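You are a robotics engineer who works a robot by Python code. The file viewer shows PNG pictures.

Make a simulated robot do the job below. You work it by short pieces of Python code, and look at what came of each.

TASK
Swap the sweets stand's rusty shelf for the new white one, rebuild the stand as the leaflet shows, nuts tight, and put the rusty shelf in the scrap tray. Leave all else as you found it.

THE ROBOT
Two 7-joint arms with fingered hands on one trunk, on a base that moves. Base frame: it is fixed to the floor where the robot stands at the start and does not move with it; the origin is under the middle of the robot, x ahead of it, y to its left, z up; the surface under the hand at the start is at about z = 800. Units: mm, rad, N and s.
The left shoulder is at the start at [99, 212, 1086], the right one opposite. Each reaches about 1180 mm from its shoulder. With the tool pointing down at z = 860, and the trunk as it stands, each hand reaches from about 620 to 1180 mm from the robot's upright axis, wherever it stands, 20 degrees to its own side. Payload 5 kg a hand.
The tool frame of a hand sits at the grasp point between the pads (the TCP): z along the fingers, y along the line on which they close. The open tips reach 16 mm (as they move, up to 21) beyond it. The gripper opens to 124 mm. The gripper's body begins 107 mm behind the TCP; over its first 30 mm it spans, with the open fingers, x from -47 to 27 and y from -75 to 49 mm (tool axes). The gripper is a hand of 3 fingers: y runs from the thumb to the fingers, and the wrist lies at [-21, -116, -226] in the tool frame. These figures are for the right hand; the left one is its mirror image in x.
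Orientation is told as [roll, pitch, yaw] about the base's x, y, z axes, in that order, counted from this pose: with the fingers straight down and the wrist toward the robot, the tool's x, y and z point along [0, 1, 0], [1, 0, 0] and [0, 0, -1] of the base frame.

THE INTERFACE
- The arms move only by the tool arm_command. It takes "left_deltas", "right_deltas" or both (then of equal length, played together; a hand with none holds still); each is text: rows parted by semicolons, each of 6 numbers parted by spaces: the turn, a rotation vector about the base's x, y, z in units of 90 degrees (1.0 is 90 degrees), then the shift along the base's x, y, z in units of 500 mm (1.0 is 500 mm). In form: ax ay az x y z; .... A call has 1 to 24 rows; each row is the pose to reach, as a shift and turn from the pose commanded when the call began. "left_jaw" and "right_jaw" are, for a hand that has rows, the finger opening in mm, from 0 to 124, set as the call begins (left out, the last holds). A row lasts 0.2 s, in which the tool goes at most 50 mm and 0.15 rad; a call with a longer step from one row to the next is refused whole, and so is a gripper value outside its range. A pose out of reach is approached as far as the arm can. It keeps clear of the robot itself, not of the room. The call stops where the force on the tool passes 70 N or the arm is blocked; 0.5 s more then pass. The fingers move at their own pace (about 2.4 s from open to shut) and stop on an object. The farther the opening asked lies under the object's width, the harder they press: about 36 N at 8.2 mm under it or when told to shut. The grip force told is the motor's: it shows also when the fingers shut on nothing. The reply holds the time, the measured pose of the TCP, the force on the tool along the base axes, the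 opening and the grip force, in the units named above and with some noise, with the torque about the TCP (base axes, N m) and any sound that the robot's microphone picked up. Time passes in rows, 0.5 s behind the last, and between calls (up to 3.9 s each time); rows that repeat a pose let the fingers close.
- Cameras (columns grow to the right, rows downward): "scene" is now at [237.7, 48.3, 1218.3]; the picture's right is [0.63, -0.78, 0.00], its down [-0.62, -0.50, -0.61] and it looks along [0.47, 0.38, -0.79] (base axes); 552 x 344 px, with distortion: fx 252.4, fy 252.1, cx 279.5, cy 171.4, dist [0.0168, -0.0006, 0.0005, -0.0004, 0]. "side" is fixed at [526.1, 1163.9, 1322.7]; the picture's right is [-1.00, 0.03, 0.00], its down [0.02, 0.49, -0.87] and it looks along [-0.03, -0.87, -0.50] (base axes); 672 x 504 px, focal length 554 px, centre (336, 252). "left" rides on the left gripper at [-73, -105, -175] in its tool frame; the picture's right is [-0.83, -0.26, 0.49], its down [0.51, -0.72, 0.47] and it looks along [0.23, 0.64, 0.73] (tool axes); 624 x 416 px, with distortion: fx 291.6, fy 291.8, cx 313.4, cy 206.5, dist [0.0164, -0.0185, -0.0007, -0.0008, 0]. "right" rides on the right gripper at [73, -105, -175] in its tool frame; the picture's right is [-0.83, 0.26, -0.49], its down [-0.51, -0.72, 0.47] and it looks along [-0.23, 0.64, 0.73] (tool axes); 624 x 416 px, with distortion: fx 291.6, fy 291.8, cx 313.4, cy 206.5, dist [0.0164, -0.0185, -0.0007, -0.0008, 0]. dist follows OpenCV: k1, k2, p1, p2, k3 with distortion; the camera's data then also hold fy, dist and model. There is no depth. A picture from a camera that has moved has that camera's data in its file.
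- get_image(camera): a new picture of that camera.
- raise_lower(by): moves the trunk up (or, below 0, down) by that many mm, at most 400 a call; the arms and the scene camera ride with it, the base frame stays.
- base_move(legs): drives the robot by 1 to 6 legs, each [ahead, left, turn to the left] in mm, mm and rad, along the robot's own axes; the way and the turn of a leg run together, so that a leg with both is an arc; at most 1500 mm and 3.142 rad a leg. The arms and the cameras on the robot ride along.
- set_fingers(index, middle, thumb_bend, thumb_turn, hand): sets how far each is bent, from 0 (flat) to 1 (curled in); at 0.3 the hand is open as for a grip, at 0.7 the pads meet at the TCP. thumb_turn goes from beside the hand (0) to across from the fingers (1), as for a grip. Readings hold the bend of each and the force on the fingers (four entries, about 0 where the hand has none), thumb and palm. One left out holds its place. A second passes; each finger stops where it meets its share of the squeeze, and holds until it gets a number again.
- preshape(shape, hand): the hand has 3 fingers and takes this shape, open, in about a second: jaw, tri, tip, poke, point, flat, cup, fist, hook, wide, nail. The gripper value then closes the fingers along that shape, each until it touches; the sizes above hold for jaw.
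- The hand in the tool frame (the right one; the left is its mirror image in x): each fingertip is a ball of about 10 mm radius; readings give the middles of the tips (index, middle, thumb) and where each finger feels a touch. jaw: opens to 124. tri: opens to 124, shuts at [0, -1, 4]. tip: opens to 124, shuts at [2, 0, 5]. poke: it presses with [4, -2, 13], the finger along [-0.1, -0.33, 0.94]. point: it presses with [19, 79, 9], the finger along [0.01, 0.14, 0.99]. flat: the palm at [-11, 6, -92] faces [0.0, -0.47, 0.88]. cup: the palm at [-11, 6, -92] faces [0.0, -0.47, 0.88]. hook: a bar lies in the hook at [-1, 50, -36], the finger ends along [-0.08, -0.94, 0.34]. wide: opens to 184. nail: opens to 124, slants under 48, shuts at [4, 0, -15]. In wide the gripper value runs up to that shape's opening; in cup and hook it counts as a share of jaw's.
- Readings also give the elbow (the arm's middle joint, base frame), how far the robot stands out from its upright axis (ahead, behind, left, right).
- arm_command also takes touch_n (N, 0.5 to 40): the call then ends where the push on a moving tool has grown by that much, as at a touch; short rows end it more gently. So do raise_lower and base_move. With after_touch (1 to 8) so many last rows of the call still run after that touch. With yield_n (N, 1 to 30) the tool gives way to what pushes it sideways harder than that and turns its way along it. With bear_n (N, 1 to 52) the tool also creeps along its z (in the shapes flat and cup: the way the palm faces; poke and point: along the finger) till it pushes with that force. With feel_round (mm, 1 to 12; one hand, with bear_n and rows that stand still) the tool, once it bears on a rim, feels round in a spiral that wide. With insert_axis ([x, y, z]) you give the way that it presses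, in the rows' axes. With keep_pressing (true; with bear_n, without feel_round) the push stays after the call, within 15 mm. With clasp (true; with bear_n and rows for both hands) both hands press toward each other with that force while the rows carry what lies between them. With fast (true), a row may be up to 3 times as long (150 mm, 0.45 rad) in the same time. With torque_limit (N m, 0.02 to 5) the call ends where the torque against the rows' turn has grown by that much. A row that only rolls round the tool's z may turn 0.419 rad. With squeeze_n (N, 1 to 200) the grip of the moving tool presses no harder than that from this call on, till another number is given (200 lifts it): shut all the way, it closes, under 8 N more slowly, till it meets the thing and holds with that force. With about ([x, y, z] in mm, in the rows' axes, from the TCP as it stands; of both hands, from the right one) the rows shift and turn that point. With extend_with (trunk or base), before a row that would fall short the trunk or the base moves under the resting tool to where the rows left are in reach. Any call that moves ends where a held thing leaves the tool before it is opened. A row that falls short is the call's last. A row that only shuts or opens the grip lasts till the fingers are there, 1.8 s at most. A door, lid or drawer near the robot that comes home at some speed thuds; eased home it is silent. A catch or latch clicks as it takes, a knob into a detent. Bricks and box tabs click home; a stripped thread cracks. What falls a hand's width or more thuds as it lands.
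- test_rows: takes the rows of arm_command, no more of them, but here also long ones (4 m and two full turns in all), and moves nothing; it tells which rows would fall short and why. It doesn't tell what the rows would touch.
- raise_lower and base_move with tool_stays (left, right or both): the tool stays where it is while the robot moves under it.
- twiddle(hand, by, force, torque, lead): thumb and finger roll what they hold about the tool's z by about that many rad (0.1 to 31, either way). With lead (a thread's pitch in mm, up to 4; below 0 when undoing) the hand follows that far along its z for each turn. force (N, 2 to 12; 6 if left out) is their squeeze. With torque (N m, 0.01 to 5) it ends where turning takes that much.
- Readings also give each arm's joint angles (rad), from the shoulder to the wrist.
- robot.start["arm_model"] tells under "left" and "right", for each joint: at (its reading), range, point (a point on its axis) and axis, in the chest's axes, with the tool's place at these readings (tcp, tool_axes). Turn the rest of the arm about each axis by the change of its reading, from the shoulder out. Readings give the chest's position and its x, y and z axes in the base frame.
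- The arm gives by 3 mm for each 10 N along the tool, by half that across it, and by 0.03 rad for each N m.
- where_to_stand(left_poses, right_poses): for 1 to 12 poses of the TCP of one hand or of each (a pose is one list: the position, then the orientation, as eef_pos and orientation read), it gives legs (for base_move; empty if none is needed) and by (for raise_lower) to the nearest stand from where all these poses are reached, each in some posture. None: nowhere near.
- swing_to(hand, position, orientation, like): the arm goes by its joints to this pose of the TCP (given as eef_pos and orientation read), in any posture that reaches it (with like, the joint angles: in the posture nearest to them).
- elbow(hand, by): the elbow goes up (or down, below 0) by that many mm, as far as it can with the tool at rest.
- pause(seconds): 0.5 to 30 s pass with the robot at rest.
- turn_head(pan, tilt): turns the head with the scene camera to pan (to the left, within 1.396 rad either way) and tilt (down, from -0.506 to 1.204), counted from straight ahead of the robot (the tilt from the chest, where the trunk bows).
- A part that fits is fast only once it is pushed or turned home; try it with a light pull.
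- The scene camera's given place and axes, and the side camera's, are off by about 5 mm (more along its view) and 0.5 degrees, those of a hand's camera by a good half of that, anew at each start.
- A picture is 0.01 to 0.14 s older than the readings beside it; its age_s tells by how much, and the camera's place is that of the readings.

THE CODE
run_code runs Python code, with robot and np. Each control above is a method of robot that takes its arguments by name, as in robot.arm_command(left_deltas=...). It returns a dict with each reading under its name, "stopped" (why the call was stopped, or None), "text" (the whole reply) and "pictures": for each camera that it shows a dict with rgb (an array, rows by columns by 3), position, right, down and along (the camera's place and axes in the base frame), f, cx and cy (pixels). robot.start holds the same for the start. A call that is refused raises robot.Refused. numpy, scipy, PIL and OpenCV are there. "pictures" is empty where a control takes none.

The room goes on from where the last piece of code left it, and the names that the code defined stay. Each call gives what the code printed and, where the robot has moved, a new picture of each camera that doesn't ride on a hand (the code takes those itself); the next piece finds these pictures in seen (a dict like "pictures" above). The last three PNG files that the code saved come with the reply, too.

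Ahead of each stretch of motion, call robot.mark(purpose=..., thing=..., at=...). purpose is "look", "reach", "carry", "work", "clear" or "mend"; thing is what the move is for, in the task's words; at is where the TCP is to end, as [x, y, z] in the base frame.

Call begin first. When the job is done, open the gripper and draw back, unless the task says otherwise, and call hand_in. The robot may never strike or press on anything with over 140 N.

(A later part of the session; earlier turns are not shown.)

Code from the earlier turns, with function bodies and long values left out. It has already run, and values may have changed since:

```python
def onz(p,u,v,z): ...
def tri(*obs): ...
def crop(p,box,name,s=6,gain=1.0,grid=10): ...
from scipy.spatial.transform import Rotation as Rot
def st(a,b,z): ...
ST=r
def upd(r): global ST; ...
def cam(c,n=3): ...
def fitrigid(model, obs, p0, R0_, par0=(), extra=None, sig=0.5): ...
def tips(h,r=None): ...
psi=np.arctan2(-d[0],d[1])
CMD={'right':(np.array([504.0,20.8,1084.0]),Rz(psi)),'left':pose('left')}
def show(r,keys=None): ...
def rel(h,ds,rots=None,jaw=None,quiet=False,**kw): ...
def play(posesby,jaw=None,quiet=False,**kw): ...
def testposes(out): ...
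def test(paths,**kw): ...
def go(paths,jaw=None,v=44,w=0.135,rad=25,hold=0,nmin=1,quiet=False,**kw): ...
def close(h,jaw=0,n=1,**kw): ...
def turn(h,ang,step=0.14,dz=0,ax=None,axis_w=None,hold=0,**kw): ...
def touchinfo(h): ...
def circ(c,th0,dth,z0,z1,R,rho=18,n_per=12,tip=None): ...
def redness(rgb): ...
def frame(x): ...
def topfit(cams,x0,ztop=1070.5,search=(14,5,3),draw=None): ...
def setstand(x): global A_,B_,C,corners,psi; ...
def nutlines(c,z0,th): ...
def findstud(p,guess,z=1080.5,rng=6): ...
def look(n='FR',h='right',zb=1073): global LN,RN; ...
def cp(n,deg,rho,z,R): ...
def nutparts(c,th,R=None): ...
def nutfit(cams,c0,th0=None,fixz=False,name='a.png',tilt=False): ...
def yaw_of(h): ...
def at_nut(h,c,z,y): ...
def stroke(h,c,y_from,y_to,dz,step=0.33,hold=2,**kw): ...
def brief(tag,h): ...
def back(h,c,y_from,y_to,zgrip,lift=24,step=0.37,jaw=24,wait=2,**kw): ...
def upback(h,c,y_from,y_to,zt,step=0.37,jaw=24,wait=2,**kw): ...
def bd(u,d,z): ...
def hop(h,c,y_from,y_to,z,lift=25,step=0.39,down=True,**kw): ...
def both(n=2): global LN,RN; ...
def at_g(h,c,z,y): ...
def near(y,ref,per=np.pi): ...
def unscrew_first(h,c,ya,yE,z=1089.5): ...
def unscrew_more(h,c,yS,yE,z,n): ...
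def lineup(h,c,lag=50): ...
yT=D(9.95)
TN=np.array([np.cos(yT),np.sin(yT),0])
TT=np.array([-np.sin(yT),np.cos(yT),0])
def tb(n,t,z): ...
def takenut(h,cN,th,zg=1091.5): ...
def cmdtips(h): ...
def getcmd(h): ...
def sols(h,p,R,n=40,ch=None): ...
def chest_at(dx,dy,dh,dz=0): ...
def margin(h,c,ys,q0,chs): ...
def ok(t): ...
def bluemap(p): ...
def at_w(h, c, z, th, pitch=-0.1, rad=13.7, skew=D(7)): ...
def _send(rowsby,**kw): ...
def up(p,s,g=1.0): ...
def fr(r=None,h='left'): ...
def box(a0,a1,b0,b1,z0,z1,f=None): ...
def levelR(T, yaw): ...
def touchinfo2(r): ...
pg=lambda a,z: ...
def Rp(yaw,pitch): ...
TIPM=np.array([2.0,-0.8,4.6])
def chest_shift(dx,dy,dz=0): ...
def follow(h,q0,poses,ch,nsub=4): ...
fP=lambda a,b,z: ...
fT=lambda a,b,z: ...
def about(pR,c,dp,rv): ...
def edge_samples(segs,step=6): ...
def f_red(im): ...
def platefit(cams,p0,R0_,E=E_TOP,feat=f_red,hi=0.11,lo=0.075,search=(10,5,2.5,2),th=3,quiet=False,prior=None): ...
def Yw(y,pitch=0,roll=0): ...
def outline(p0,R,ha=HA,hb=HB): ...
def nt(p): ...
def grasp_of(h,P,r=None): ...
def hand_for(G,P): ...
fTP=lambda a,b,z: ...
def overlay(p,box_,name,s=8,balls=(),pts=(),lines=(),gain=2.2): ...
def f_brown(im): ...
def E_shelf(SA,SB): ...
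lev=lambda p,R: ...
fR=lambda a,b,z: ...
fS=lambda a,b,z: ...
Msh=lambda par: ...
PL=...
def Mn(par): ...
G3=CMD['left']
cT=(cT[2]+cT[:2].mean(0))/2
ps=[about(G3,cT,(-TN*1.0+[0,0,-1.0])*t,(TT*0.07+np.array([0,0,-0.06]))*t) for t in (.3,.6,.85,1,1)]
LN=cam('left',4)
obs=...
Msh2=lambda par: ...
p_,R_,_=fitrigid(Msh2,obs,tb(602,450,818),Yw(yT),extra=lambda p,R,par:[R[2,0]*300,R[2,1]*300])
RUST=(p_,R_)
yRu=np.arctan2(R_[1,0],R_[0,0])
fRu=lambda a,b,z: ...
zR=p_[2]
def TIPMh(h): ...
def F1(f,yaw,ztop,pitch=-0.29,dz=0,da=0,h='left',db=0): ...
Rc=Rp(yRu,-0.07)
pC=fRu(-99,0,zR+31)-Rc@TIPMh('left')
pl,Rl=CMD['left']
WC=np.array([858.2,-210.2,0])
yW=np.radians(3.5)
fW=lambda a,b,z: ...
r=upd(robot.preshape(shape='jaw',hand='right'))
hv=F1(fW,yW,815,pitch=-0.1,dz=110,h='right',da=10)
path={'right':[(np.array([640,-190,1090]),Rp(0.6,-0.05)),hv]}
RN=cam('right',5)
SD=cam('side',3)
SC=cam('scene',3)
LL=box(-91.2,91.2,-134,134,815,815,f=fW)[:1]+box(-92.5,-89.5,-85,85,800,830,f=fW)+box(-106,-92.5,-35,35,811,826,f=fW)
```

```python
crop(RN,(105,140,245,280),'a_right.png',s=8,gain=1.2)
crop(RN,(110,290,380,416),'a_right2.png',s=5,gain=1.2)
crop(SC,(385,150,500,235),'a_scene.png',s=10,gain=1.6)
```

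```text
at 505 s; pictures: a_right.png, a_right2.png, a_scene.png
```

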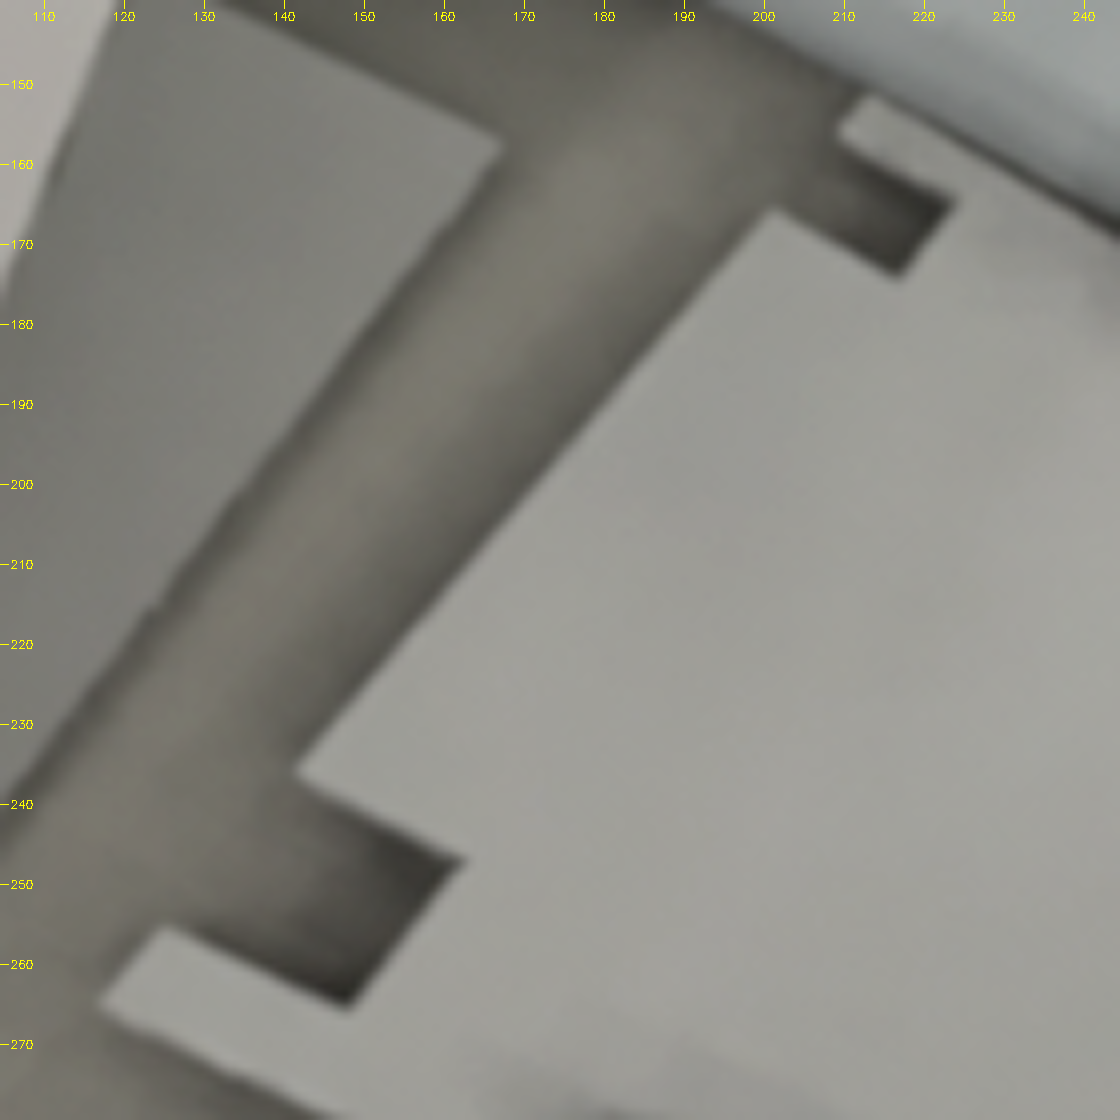

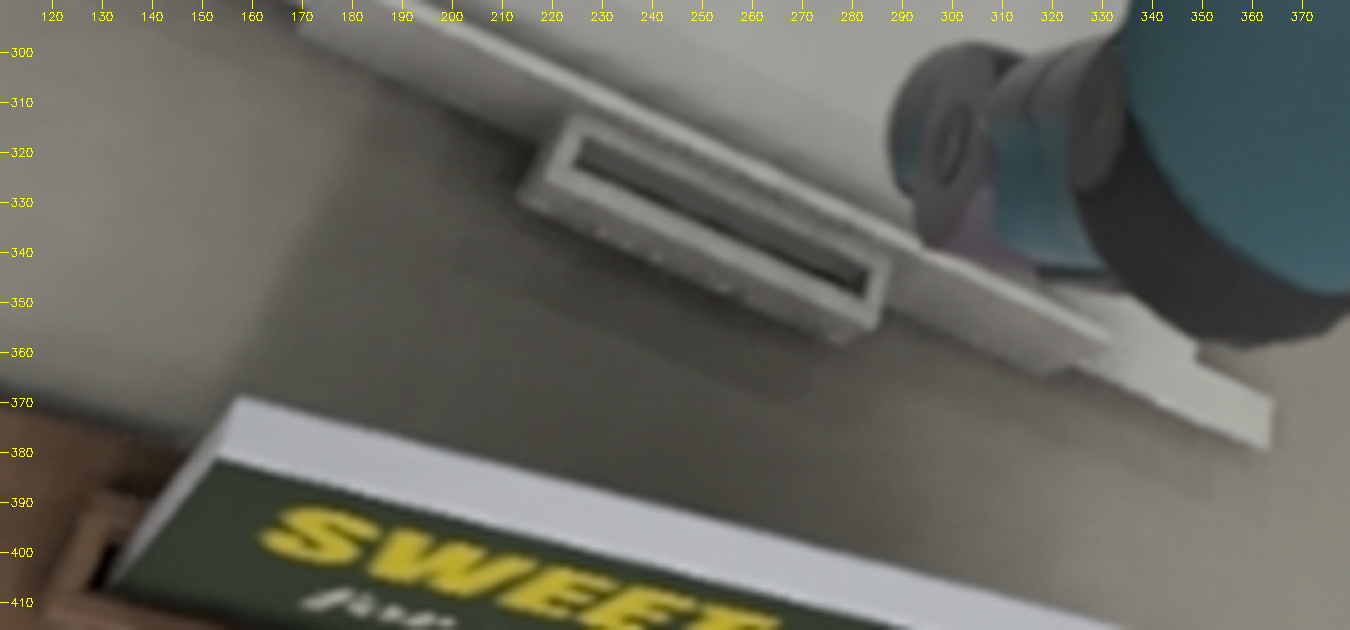

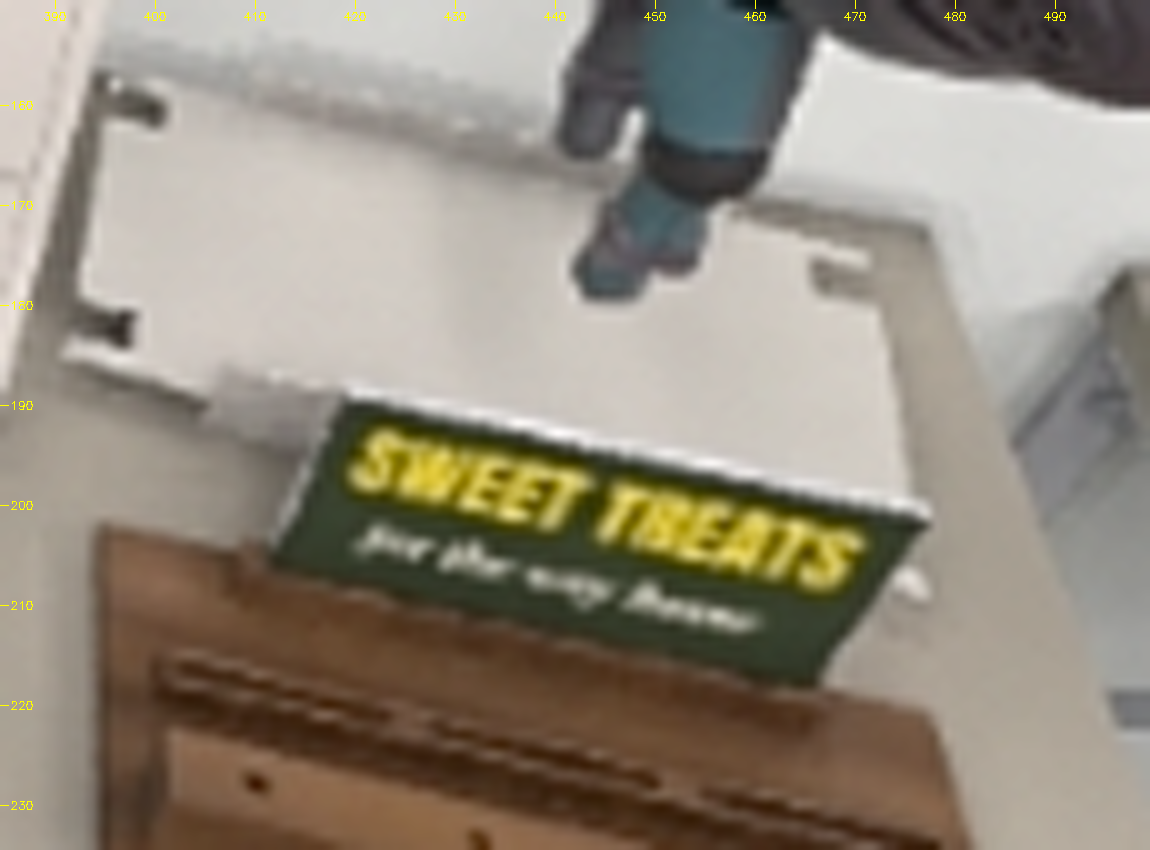

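```python
obs=[(RN,'BL',213,150.8),(RN,'BLo',208.6,155.3),(RN,'BLii',216.8,174.6),(RN,'BLi',201,165),(RN,'FLi',141,235.3),(RN,'FLoi',148,266),(RN,'FLo',125,254.8),(RN,'FL',116.4,264.3),(RN,'FR',363.6,379),(RN,'FRo',364.3,369.7),
(SC,'FL',390.3,184.8,1),(SC,'FR',477.6,209.5,1),(SC,'BR',471.3,175,1),(SC,'BL',396,156.5,1)]
p_,R_,_=fitrigid(Msh2,obs,WC+[0,0,815],Yw(yW),extra=lambda p,R,par:[R[2,0]*500,R[2,1]*500,(p[2]-815)/.5]); print(nt(p_))
WC=p_*[1,1,0]; yW=np.arctan2(R_[1,0],R_[0,0])
inW=lambda q: (Yw(yW).T@(q-WC)).round(1)
for u,v in ((157.3,368.5),(260,394.5),(330,413.5)): print('sign back top',inW(onz(RN,u,v,897)))
print(tri((RN,152.6,381),(SC,418.6,189.5)))
for a,b in ((91.2,134),(92.5,85),(92.5,-85),(91.2,-134)): print('wall gap',932.7-nt(fW(a,b,0))[0])
for u,v in ((194,140),(205,147.3),(244,167.8),(134,109.5)): print('wall foot',nt(onz(RN,u,v,800)))
for nm,u,v,z in (('holder front top L',219.7,323.3,826),('front top R',284.8,354.3,826),('slot front L',224.3,322,826),('slot back L',226.3,316,826),('slot front R',282.3,349,826),('slot back R',284,342.3,826),('holder bottom L',213.5,329,811),('lip top',292,338.5,830)): print(nm,inW(onz(RN,u,v,z)))
```

```text
p [ 856.5 -210.9  817.7] rpy deg [0.   0.01 3.63] par [] sd [0.24 0.17 0.33 0.18 0.18 0.15] res [-0.1  1.3  1.4  0.9 -0.4  1.5 -0.8  1.9  0.4  0.6  0.6 -0.1 -0.3 -0.1
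  0.8 -0.1 -2.7 -0.  -2.4 -2.   1.  -0.2 -0.7 -0.8  0.  -0.1  0.3 -0.1
 -0.1  0.   5.3]
[ 807.2 -355.7  817.7]
sign back top [-164.9   65.8  897. ]
sign back top [-157.7    2.7  897. ]
sign back top [-152.5  -50.   897. ]
(array([ 682.1, -156.4,  895.7]), [0.7, 0.7])
wall gap 20.200000000000045
wall gap 24.300000000000068
wall gap 43.0
wall gap 49.60000000000002
wall foot [ 934.2 -202.9  800. ]
wall foot [ 931.3 -219.6  800. ]
wall foot [ 930.4 -278.   800. ]
wall foot [ 933.5 -124.5  800. ]
holder front top L [-103.2   33.   826. ]
front top R [-104.2  -35.8  826. ]
slot front L [-100.6   29.7  826. ]
slot back L [-95.   30.3 826. ]
slot front R [-100.8  -31.9  826. ]
slot back R [-94.5 -31.7 826. ]
holder bottom L [-104.6   33.6  811. ]
lip top [-89.6 -37.1 830. ]
at 505 s; pictures: none, as the robot has not moved
```

```python
WC=np.array([857.5,-211.2,0])
R0w=Rp(yW,-0.02); thumb28=np.array([0,-24.5,3.6]); fing28=np.array([-3,23.5,5.2])
def pw(zf,a_th=-118.5): 
    p=fW(a_th,2.0,0)-R0w@thumb28; p[2]=zf-(R0w@fing28)[2]; return p
path={'right':[(pw(900,-114),R0w),(pw(838),R0w)]}
if ok(test(path)): go(path,jaw={'right':28},v=22,w=0.08,rad=10,quiet=True); fr(h='right')
r=rel('right',[[0,0,-1.5*i] for i in range(1,9)],touch_n=1.5,quiet=True); fr(h='right'); print([inW(t) for t in tips('right')])
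RN=cam('right',3); SD=cam('side',3)
overlay(RN,(110,130,480,416),'a_right.png',s=3,balls=tips('right'),gain=1.4)
overlay(SD,(150,60,300,200),'a_side.png',s=6,balls=tips('right'),gain=1.4)
```

```text
['every row is in reach']
t 506.6 jaw pos [764.0, -214.7, 843.8] bend [0.61, 0.61, 0.62, 1.0] tips [[8.8, 23.6, 4.5], [-14.9, 23.6, 5.1], [-0.2, -24.4, 4.2]] ff [0.0, 0.1, 0.0, 0.0, 0.0, 0.0] w 27.5 gf 0.2 F [0.3, 0.1, -0.2] M [0.0, 0.03, 0.01] stopped None
t 508.9 jaw pos [762.9, -214.8, 830.3] bend [0.61, 0.61, 0.61, 1.0] tips [[8.8, 23.6, 4.5], [-14.9, 23.6, 5.1], [0.0, -25.2, 3.6]] ff [0.4, 0.0, 0.0, 0.0, 0.0, 0.0] w 28.1 gf 0.1 F [-0.1, -0.5, -0.3] M [0.02, 0.0, 0.0] stopped stopped in row 8 (right hand): the force on the tool changed by as much as was asked; the commanded pose now lies on the row's line, as far along as the tool got
right_touch [[13.7, 25.5, 15.8], None, None]
[array([-70.9,  11.1, 826.4]), array([-71. , -12.6, 825.8]), array([-119.7,    2.5,  826.1])]
at 509 s; pictures: scene, side, a_right.png, a_side.png
```

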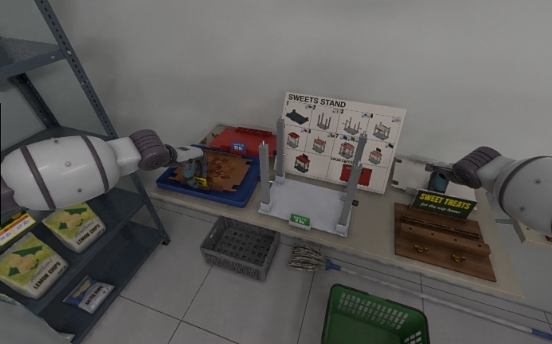

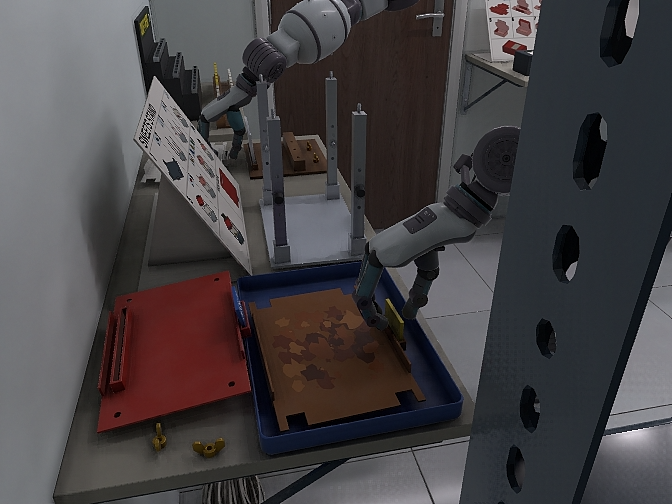

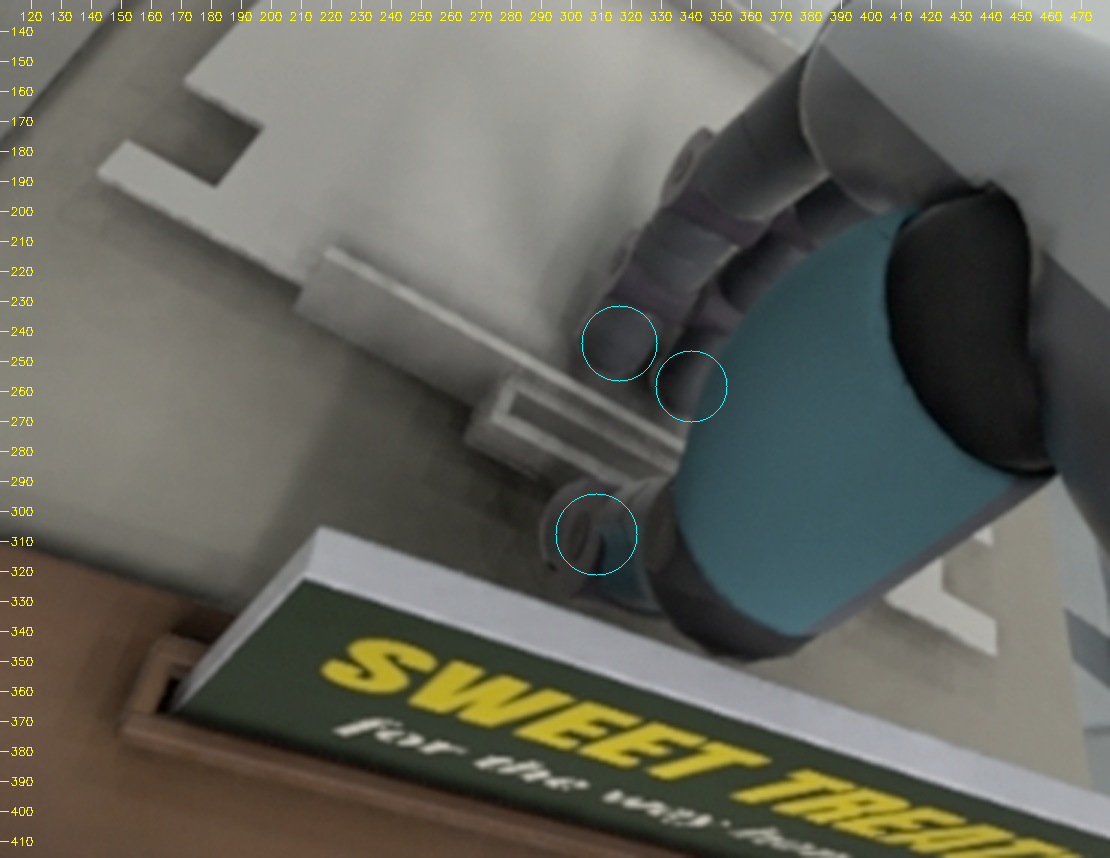

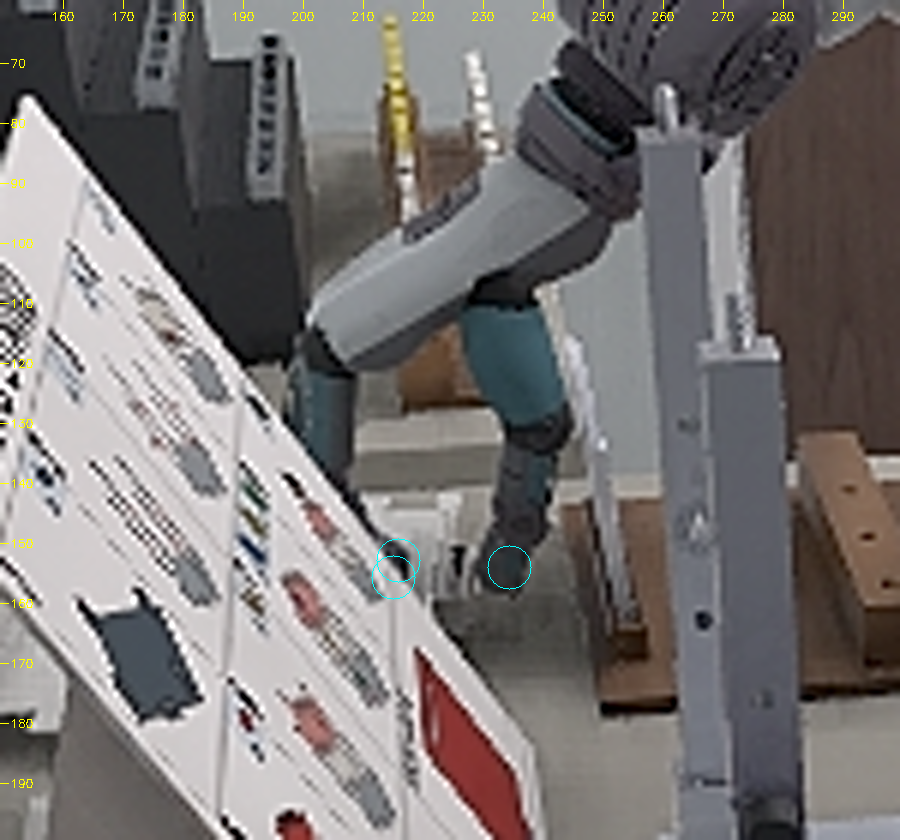

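```python
CMD['right']=(getcmd('right'),R0w)
pF,RF=F1(fW,yW,815,da=16.5,dz=0.3,h='right')
pr=CMD['right'][0]; print(inW(pr),inW(pF))
ps=[]
for t in (.08,.2,.36,.52,.68,.82,.93,1):
    R=Rp(yW,-0.02+(-0.29+0.02)*t); p=pr+(pF-pr)*t+np.array([0,0,1.2*np.sin(np.pi*t)]); ps.append((p,R)); 
print([(inW(p+R@thumb28)[[0,2]],inW(p+R@fing28)[2]) for p,R in ps])
if ok(testposes({'right':ps})):
    play({'right':ps},quiet=True,touch_n=5); fr(h='right'); print([inW(t) for t in tips('right')])
    if not ST['stopped']:
        r=rel('right',[[0,0,0]]*4,jaw=0,squeeze_n=22,quiet=True); fr(h='right'); print([inW(t) for t in tips('right')])
RN=cam('right',3); SD=cam('side',3)
overlay(RN,(110,60,480,416),'a_right.png',s=3,balls=tips('right'),gain=1.4)
overlay(SD,(130,60,300,200),'a_side.png',s=6,balls=tips('right'),gain=1.4)
```

```text
[-94.1   1.7 831.2] [-81.8   2.  827.7]
[(array([-117.5,  826.6]), np.float64(827.0)), (array([-115.8,  825.8]), np.float64(827.8)), (array([-113.6,  824.6]), np.float64(828.6)), (array([-111.4,  823.1]), np.float64(829.2)), (array([-109. ,  821.4]), np.float64(829.5)), (array([-107. ,  819.7]), np.float64(829.6)), (array([-105.3,  818.2]), np.float64(829.5)), (array([-104.3,  817.3]), np.float64(829.5))]
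['every row is in reach']
t 511.0 jaw pos [775.8, -213.6, 829.2] bend [0.61, 0.61, 0.61, 1.0] tips [[8.8, 23.6, 4.5], [-14.9, 23.6, 5.1], [0.0, -25.2, 3.6]] ff [0.0, 0.1, 0.1, 0.0, 0.8, 0.1] w 27.9 gf 0.0 F [-1.2, -0.9, 0.0] M [0.0, 0.0, 0.04] stopped None
right_touch [None, None, [0.0, -14.8, 6.7]]
[array([-57.8,  11.5, 831.6]), array([-57.6, -12.2, 831. ]), array([-104.8,    2.8,  818.6])]
t 513.3 jaw pos [775.8, -213.7, 827.3] bend [0.7, 0.7, 0.61, 1.0] tips [[9.3, 10.5, 4.9], [-14.9, 11.2, 4.1], [-0.4, -22.0, 3.2]] ff [13.4, 7.0, 0.0, 0.0, 20.7, 0.0] w 11.7 gf 21.7 F [0.01, 0.15, -0.06] M [-0.01, 0.15, 0.0] stopped None
right_touch [[8.6, 3.5, 3.7], [-15.3, 4.3, 1.7], [0.2, -15.1, 5.3]]
[array([-70.2,  12. , 825.5]), array([-69.8, -12.2, 826.5]), array([-101.9,    2.3,  818. ])]
at 513 s; pictures: scene, side, a_right.png, a_side.png
```

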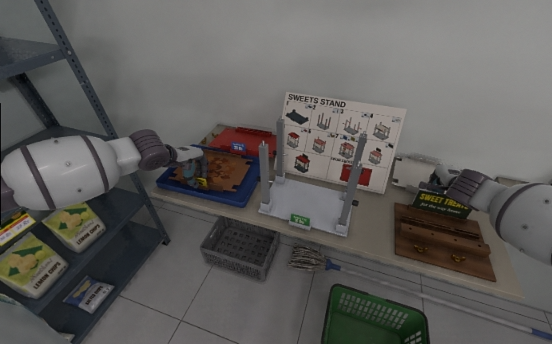

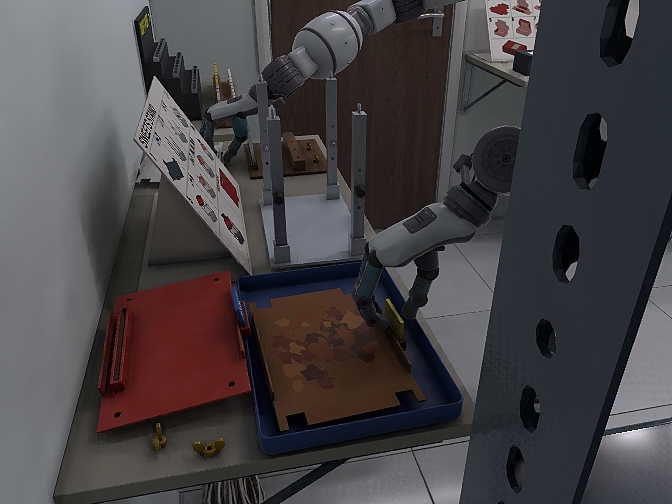

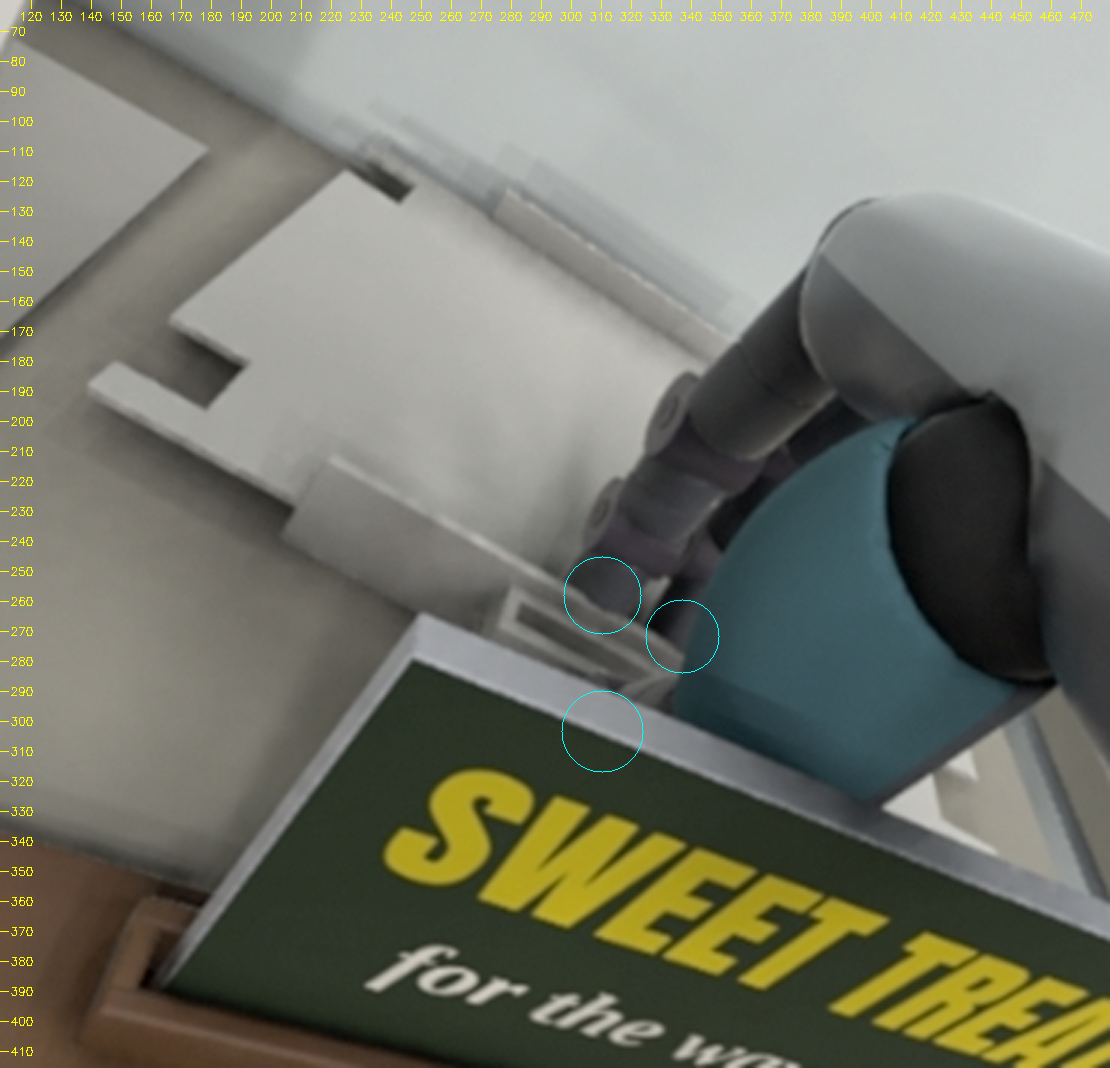

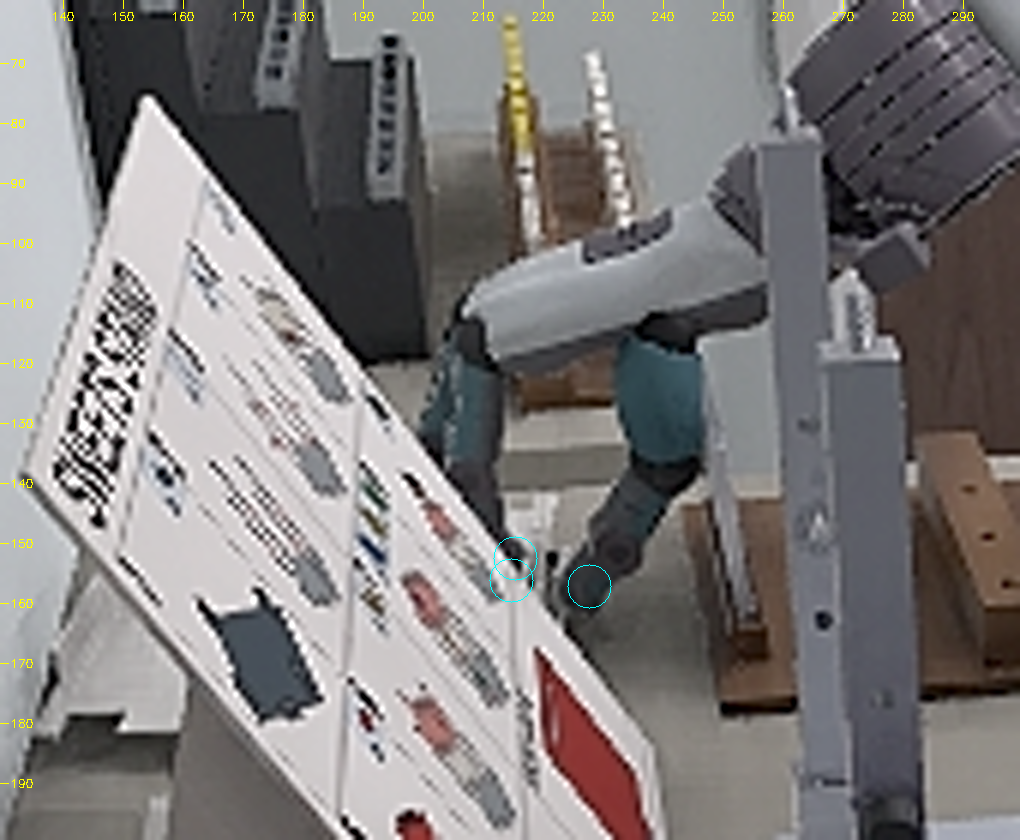

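```python
robot.mark(purpose='carry',thing='white shelf',at=[round(float(v),1) for v in F1(st,psi,942,h='right')[0]])
CMD['right']=(getcmd('right'),CMD['right'][1]); G0=CMD['right']; cF=tips('right'); cF=(cF[2]+cF[:2].mean(0))/2
AW=Yw(yW)[:,0]; BW=Yw(yW)[:,1]
ps=[about(G0,cF,AW*da+[0,0,z],-BW*c) for z,da,c in ((3,1,0),(8,2,0),(15,2.5,0),(25,2.5,0.005),(40,1,0.02),(60,-2,0.04),(82,-6,0.05),(104,-12,0.05),(120,-18,0.05),(128,-22,0.05),(128,-22,0.05))]
if ok(testposes({'right':ps})): play({'right':ps},quiet=True); fr(h='right')
RN=cam('right',4); SD=cam('side',3); SC=cam('scene',3)
overlay(RN,(90,60,480,416),'a_right.png',s=3,gain=1.3)
overlay(SD,(110,30,300,200),'a_side.png',s=5,gain=1.4)
```

```text
['every row is in reach']
t 515.9 jaw pos [752.6, -215.7, 956.6] bend [0.69, 0.69, 0.62, 1.0] tips [[9.3, 10.5, 4.9], [-15.2, 10.6, 4.1], [-0.4, -22.0, 3.2]] ff [14.1, 8.1, 0.0, 0.0, 22.3, 0.0] w 11.0 gf 22.4 F [-0.2, -0.4, -2.8] M [-0.02, 0.26, 0.01] stopped None
right_touch [[9.6, 3.6, 2.5], [-14.4, 4.5, 2.9], [0.0, -14.1, 5.6]]
at 516 s; pictures: scene, side, a_right.png, a_side.png
```

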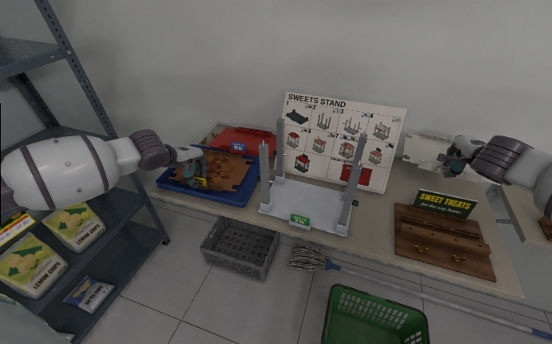

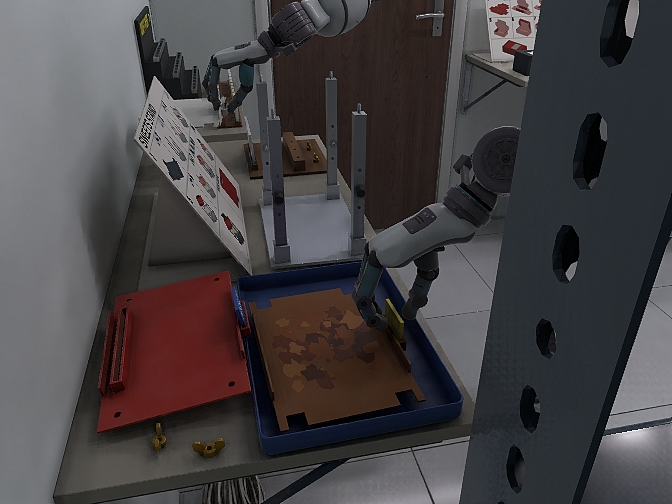

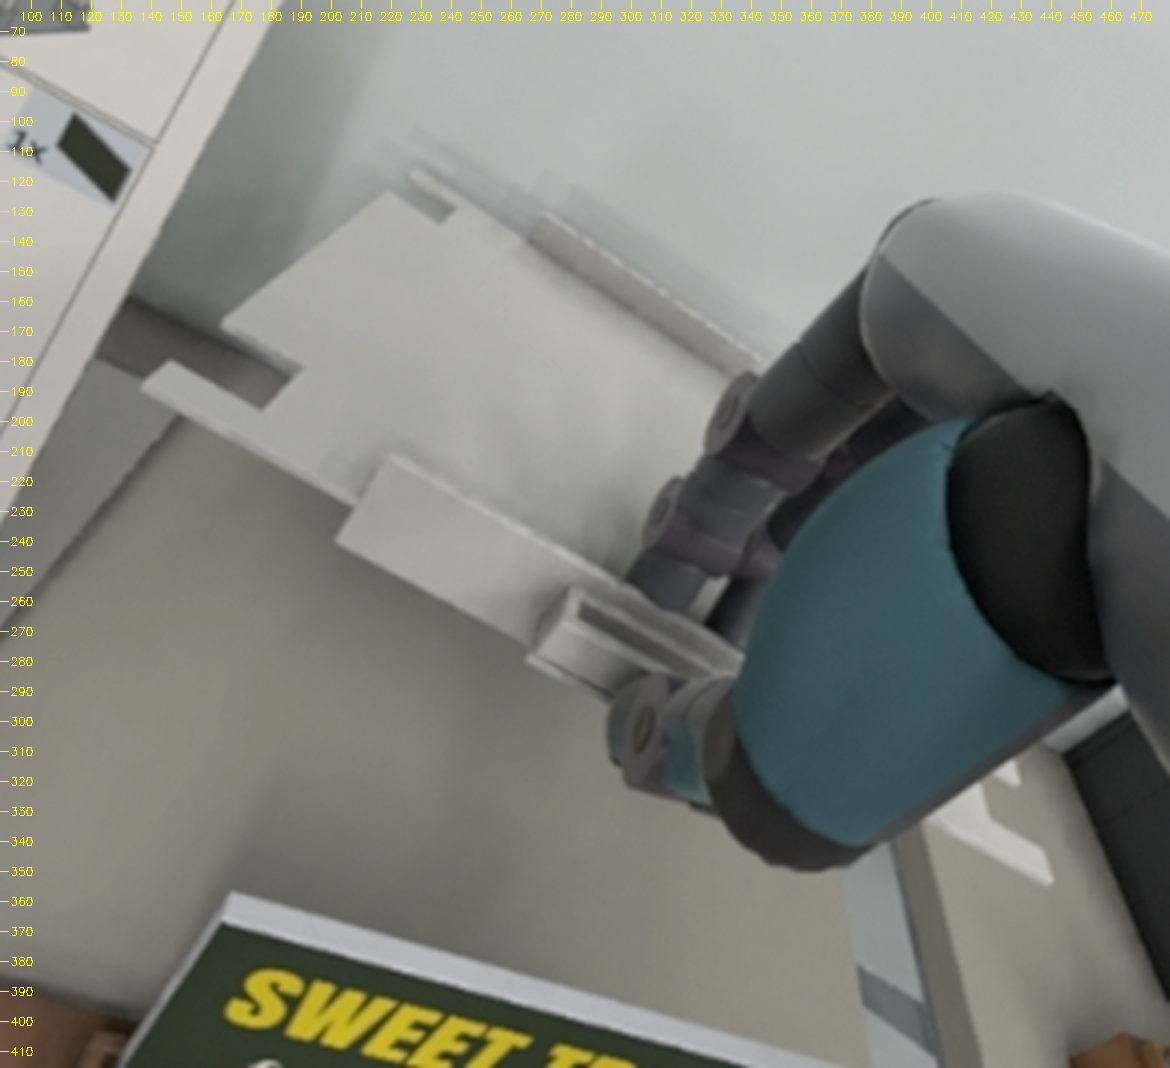

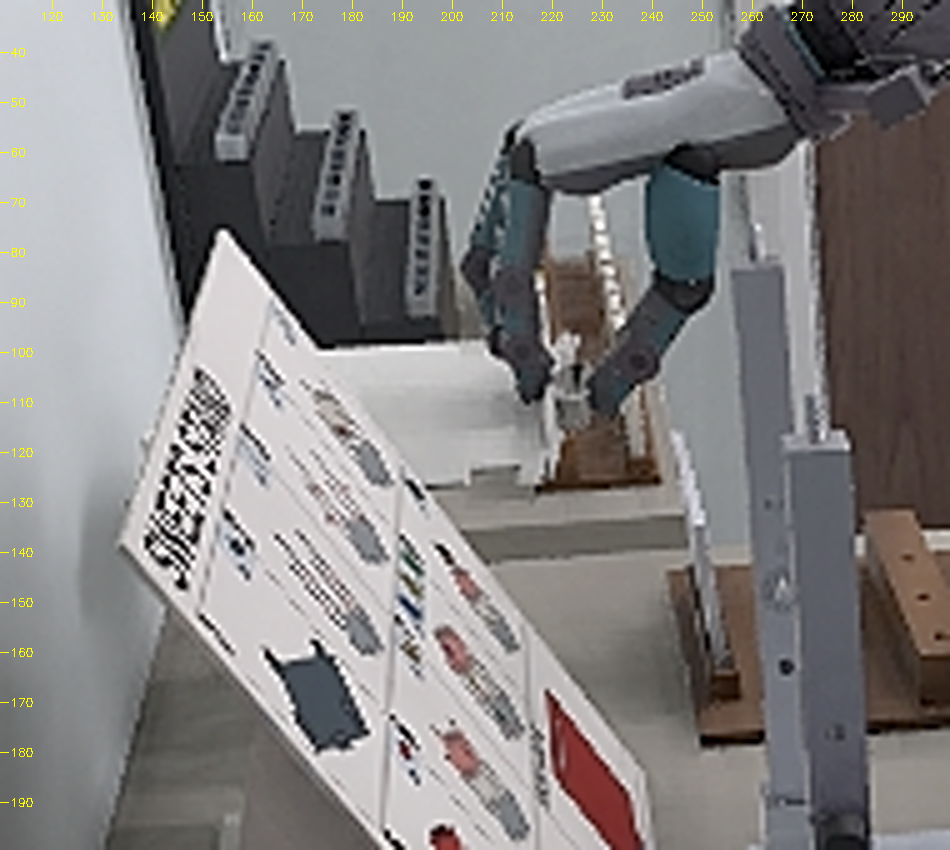

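```python
obs=[(RN,'BL',228.5,115.3),(RN,'BLii',237.3,134.5),(RN,'BLi',219.7,122.7),(RN,'FLi',163,166.8),(RN,'FLoi',176.8,196.5),(RN,'FLo',146.5,179.2),(RN,'FL',136.3,187.7),(RN,'FR',441.3,353.3),(RN,'FRo',439.3,344.3),(RN,'FRi',429.6,320)]
p_,R_,_=fitrigid(Msh2,obs,WC+[-12,0,943],Yw(yW))
GW=grasp_of('right',(p_,R_)); print(GW[0].round(1),Rot.from_matrix(GW[1]).as_euler('xyz',degrees=True).round(1))
n0=nt(p_)
wps=[hand_for(GW,(tb(700,n0[1]-3,1060),Yw(yW+.02))),hand_for(GW,(tb(600,-290,1135),Yw(psi))),hand_for(GW,(st(0,-60,1135),Yw(psi))),hand_for(GW,(st(0,0,1112),Yw(psi)))]
path={'right':wps}
if ok(test(path)): go(path,v=36,w=0.1,rad=50,hold=2,quiet=True); fr(h='right'); show(ST,['right'])
RN=cam('right',5); SD=cam('side',5); SC=cam('scene',3)
def shelf_lines(P,z=0):
    M=Msh2(()); seq=['FL','FLo','FLoi','FLii','FLi','BLi','BLii','BLoi','BLo','BL','BR','BRo','BRoi','BRii','BRi','FRi','FRii','FRoi','FRo','FR','FL']
    return [[P[0]+P[1]@(np.array(M[k])+[0,0,z]) for k in seq]]
exp=(st(0,0,1112),Yw(psi))
overlay(RN,(100,80,480,416),'a_right.png',s=3,lines=shelf_lines(exp)+PL,gain=1.3)
overlay(SD,(240,30,400,140),'a_side.png',s=8,lines=shelf_lines(exp)+PL,gain=1.3)
```

```text
p [ 843.7 -210.6  943.3] rpy deg [0.65 0.81 3.67] par [] sd [0.32 0.13 0.25 0.26 0.33 0.27] res [ 1.  -0.4 -0.5  0.2 -1.4  0.4  1.4 -1.5 -0.3  1.  -1.2  1.4  0.6 -1.2
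  0.4  1.4 -2.7 -2.9  2.6  1.5]
[-0.4 81.7 42.7] [-179.2  -20.1   89.8]
['every row is in reach']
t 520.6 jaw pos [450.5, 142.8, 1125.3] bend [0.69, 0.69, 0.62, 1.0] tips [[9.4, 10.9, 4.7], [-15.7, 11.3, 4.9], [-0.4, -22.0, 3.2]] ff [14.2, 9.0, 0.0, 0.0, 23.3, 0.0] w 10.9 gf 21.5 F [0.17, 0.21, -2.91] M [-0.02, 0.24, -0.03] stopped None
right_touch [[8.9, 5.1, 2.8], [-16.0, 4.6, 2.5], [-0.2, -14.7, 6.0]]
t 520.6 stopped: None
right pos [450.5, 142.8, 1125.3] ori [-0.009, -0.348, 0.151] err [2.1 0.6 1.3] [0.003 0.004 0.002] F [-0.1, 0.0, -3.5] M [-0.02, 0.24, -0.03] w 10.9 gf 21.5 q [1.993, 0.234, -1.62, 2.009, 0.609, -1.628, 1.66]
at 521 s; pictures: scene, side, a_right.png, a_side.png
```

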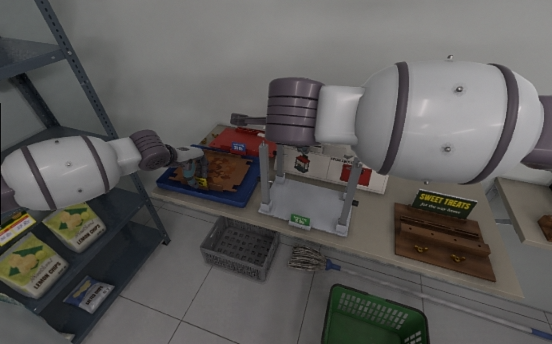

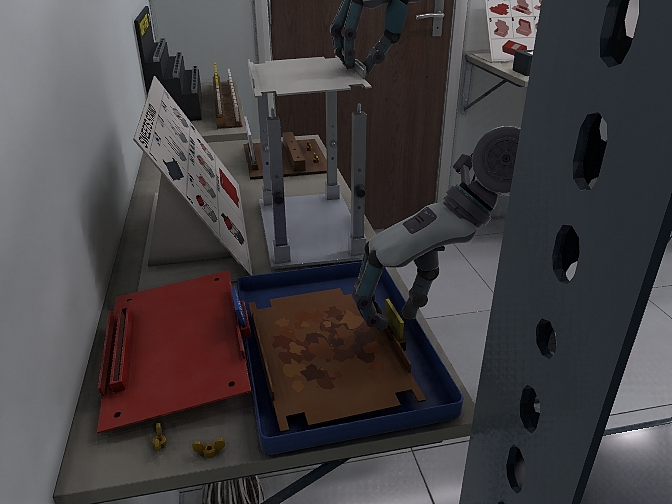

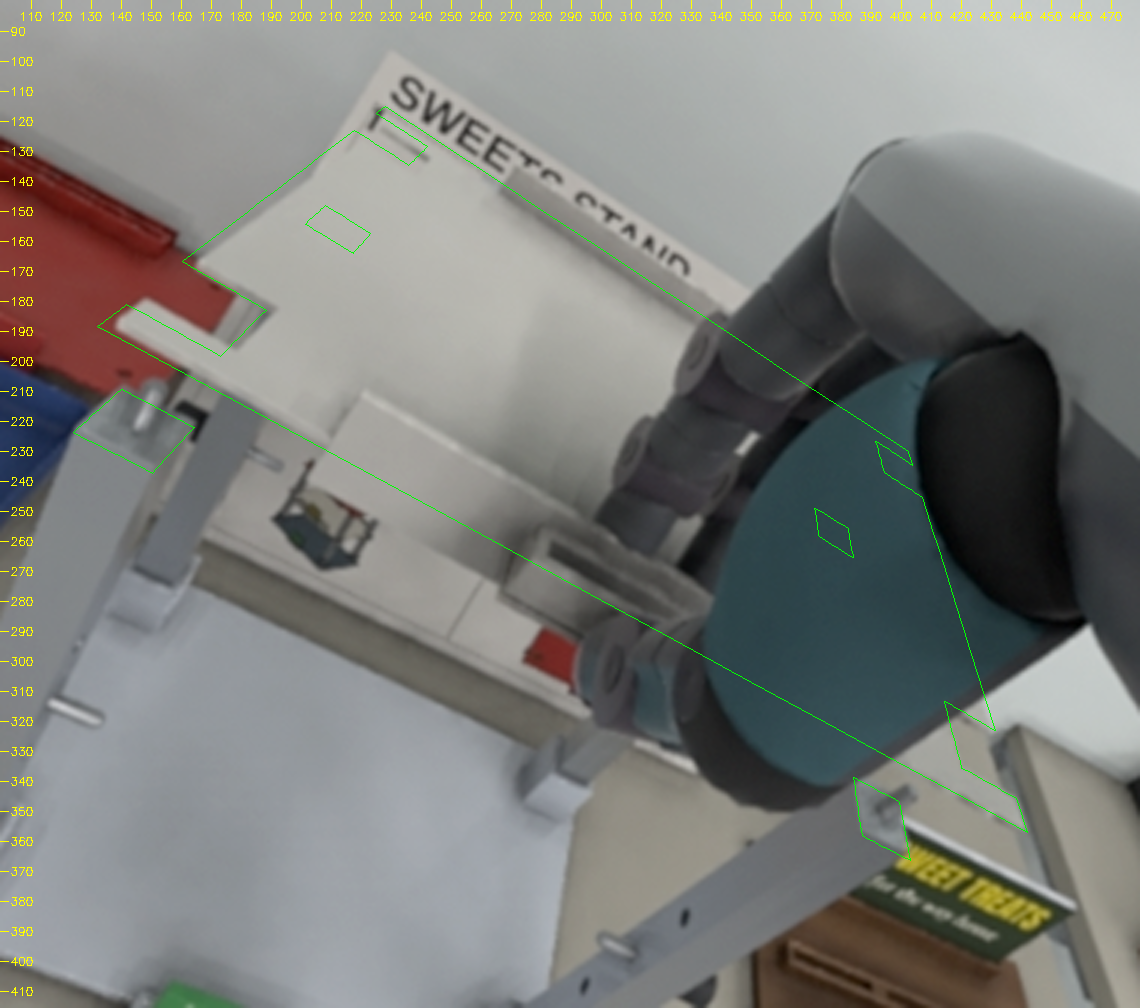

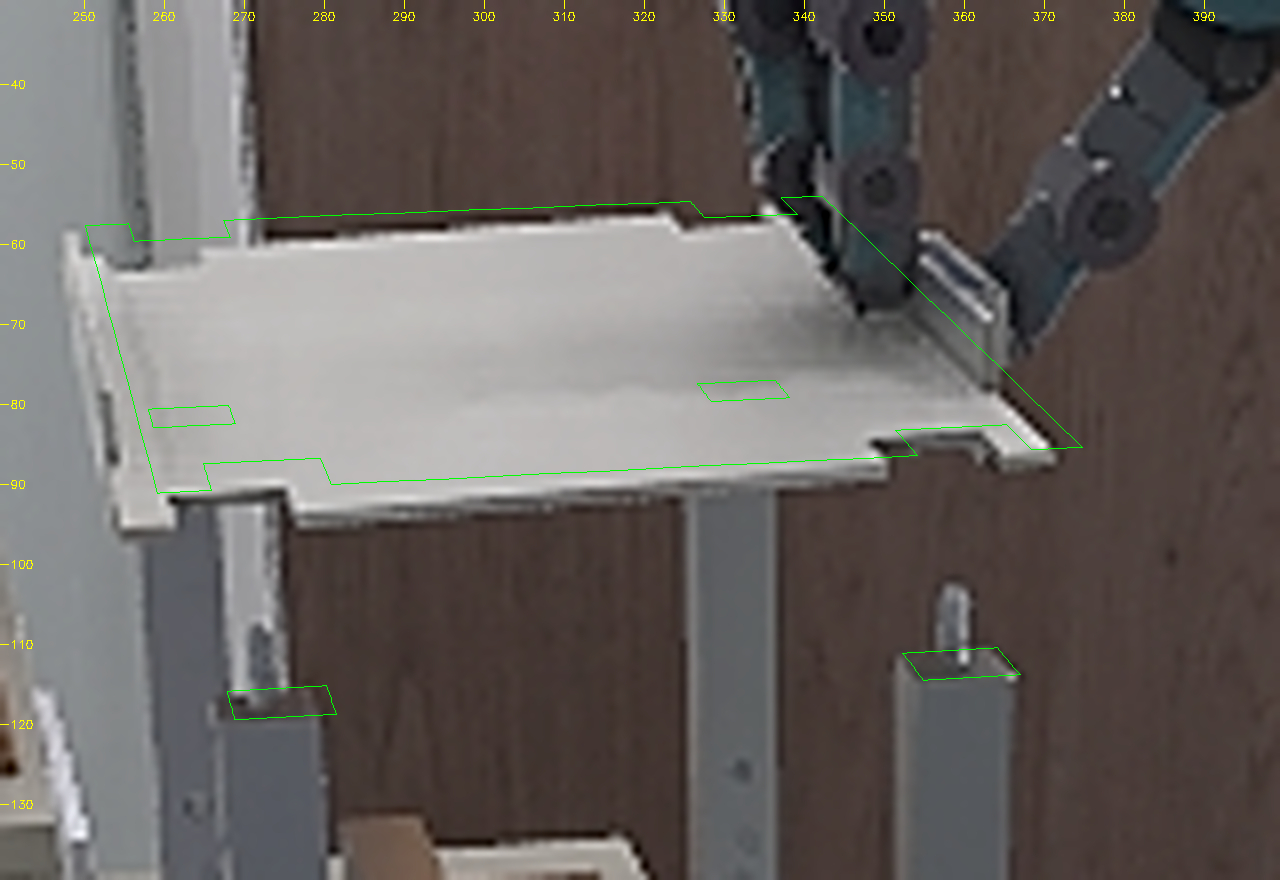

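```python
crop(RN,(115,150,205,245),'a_right.png',s=11,gain=1.3,grid=5)
crop(RN,(375,305,455,375),'a_right2.png',s=12,gain=1.3,grid=5)
crop(SD,(244,50,380,126),'a_side.png',s=10,gain=1.15,grid=5)
```

```text
at 521 s; pictures: a_right.png, a_right2.png, a_side.png
```

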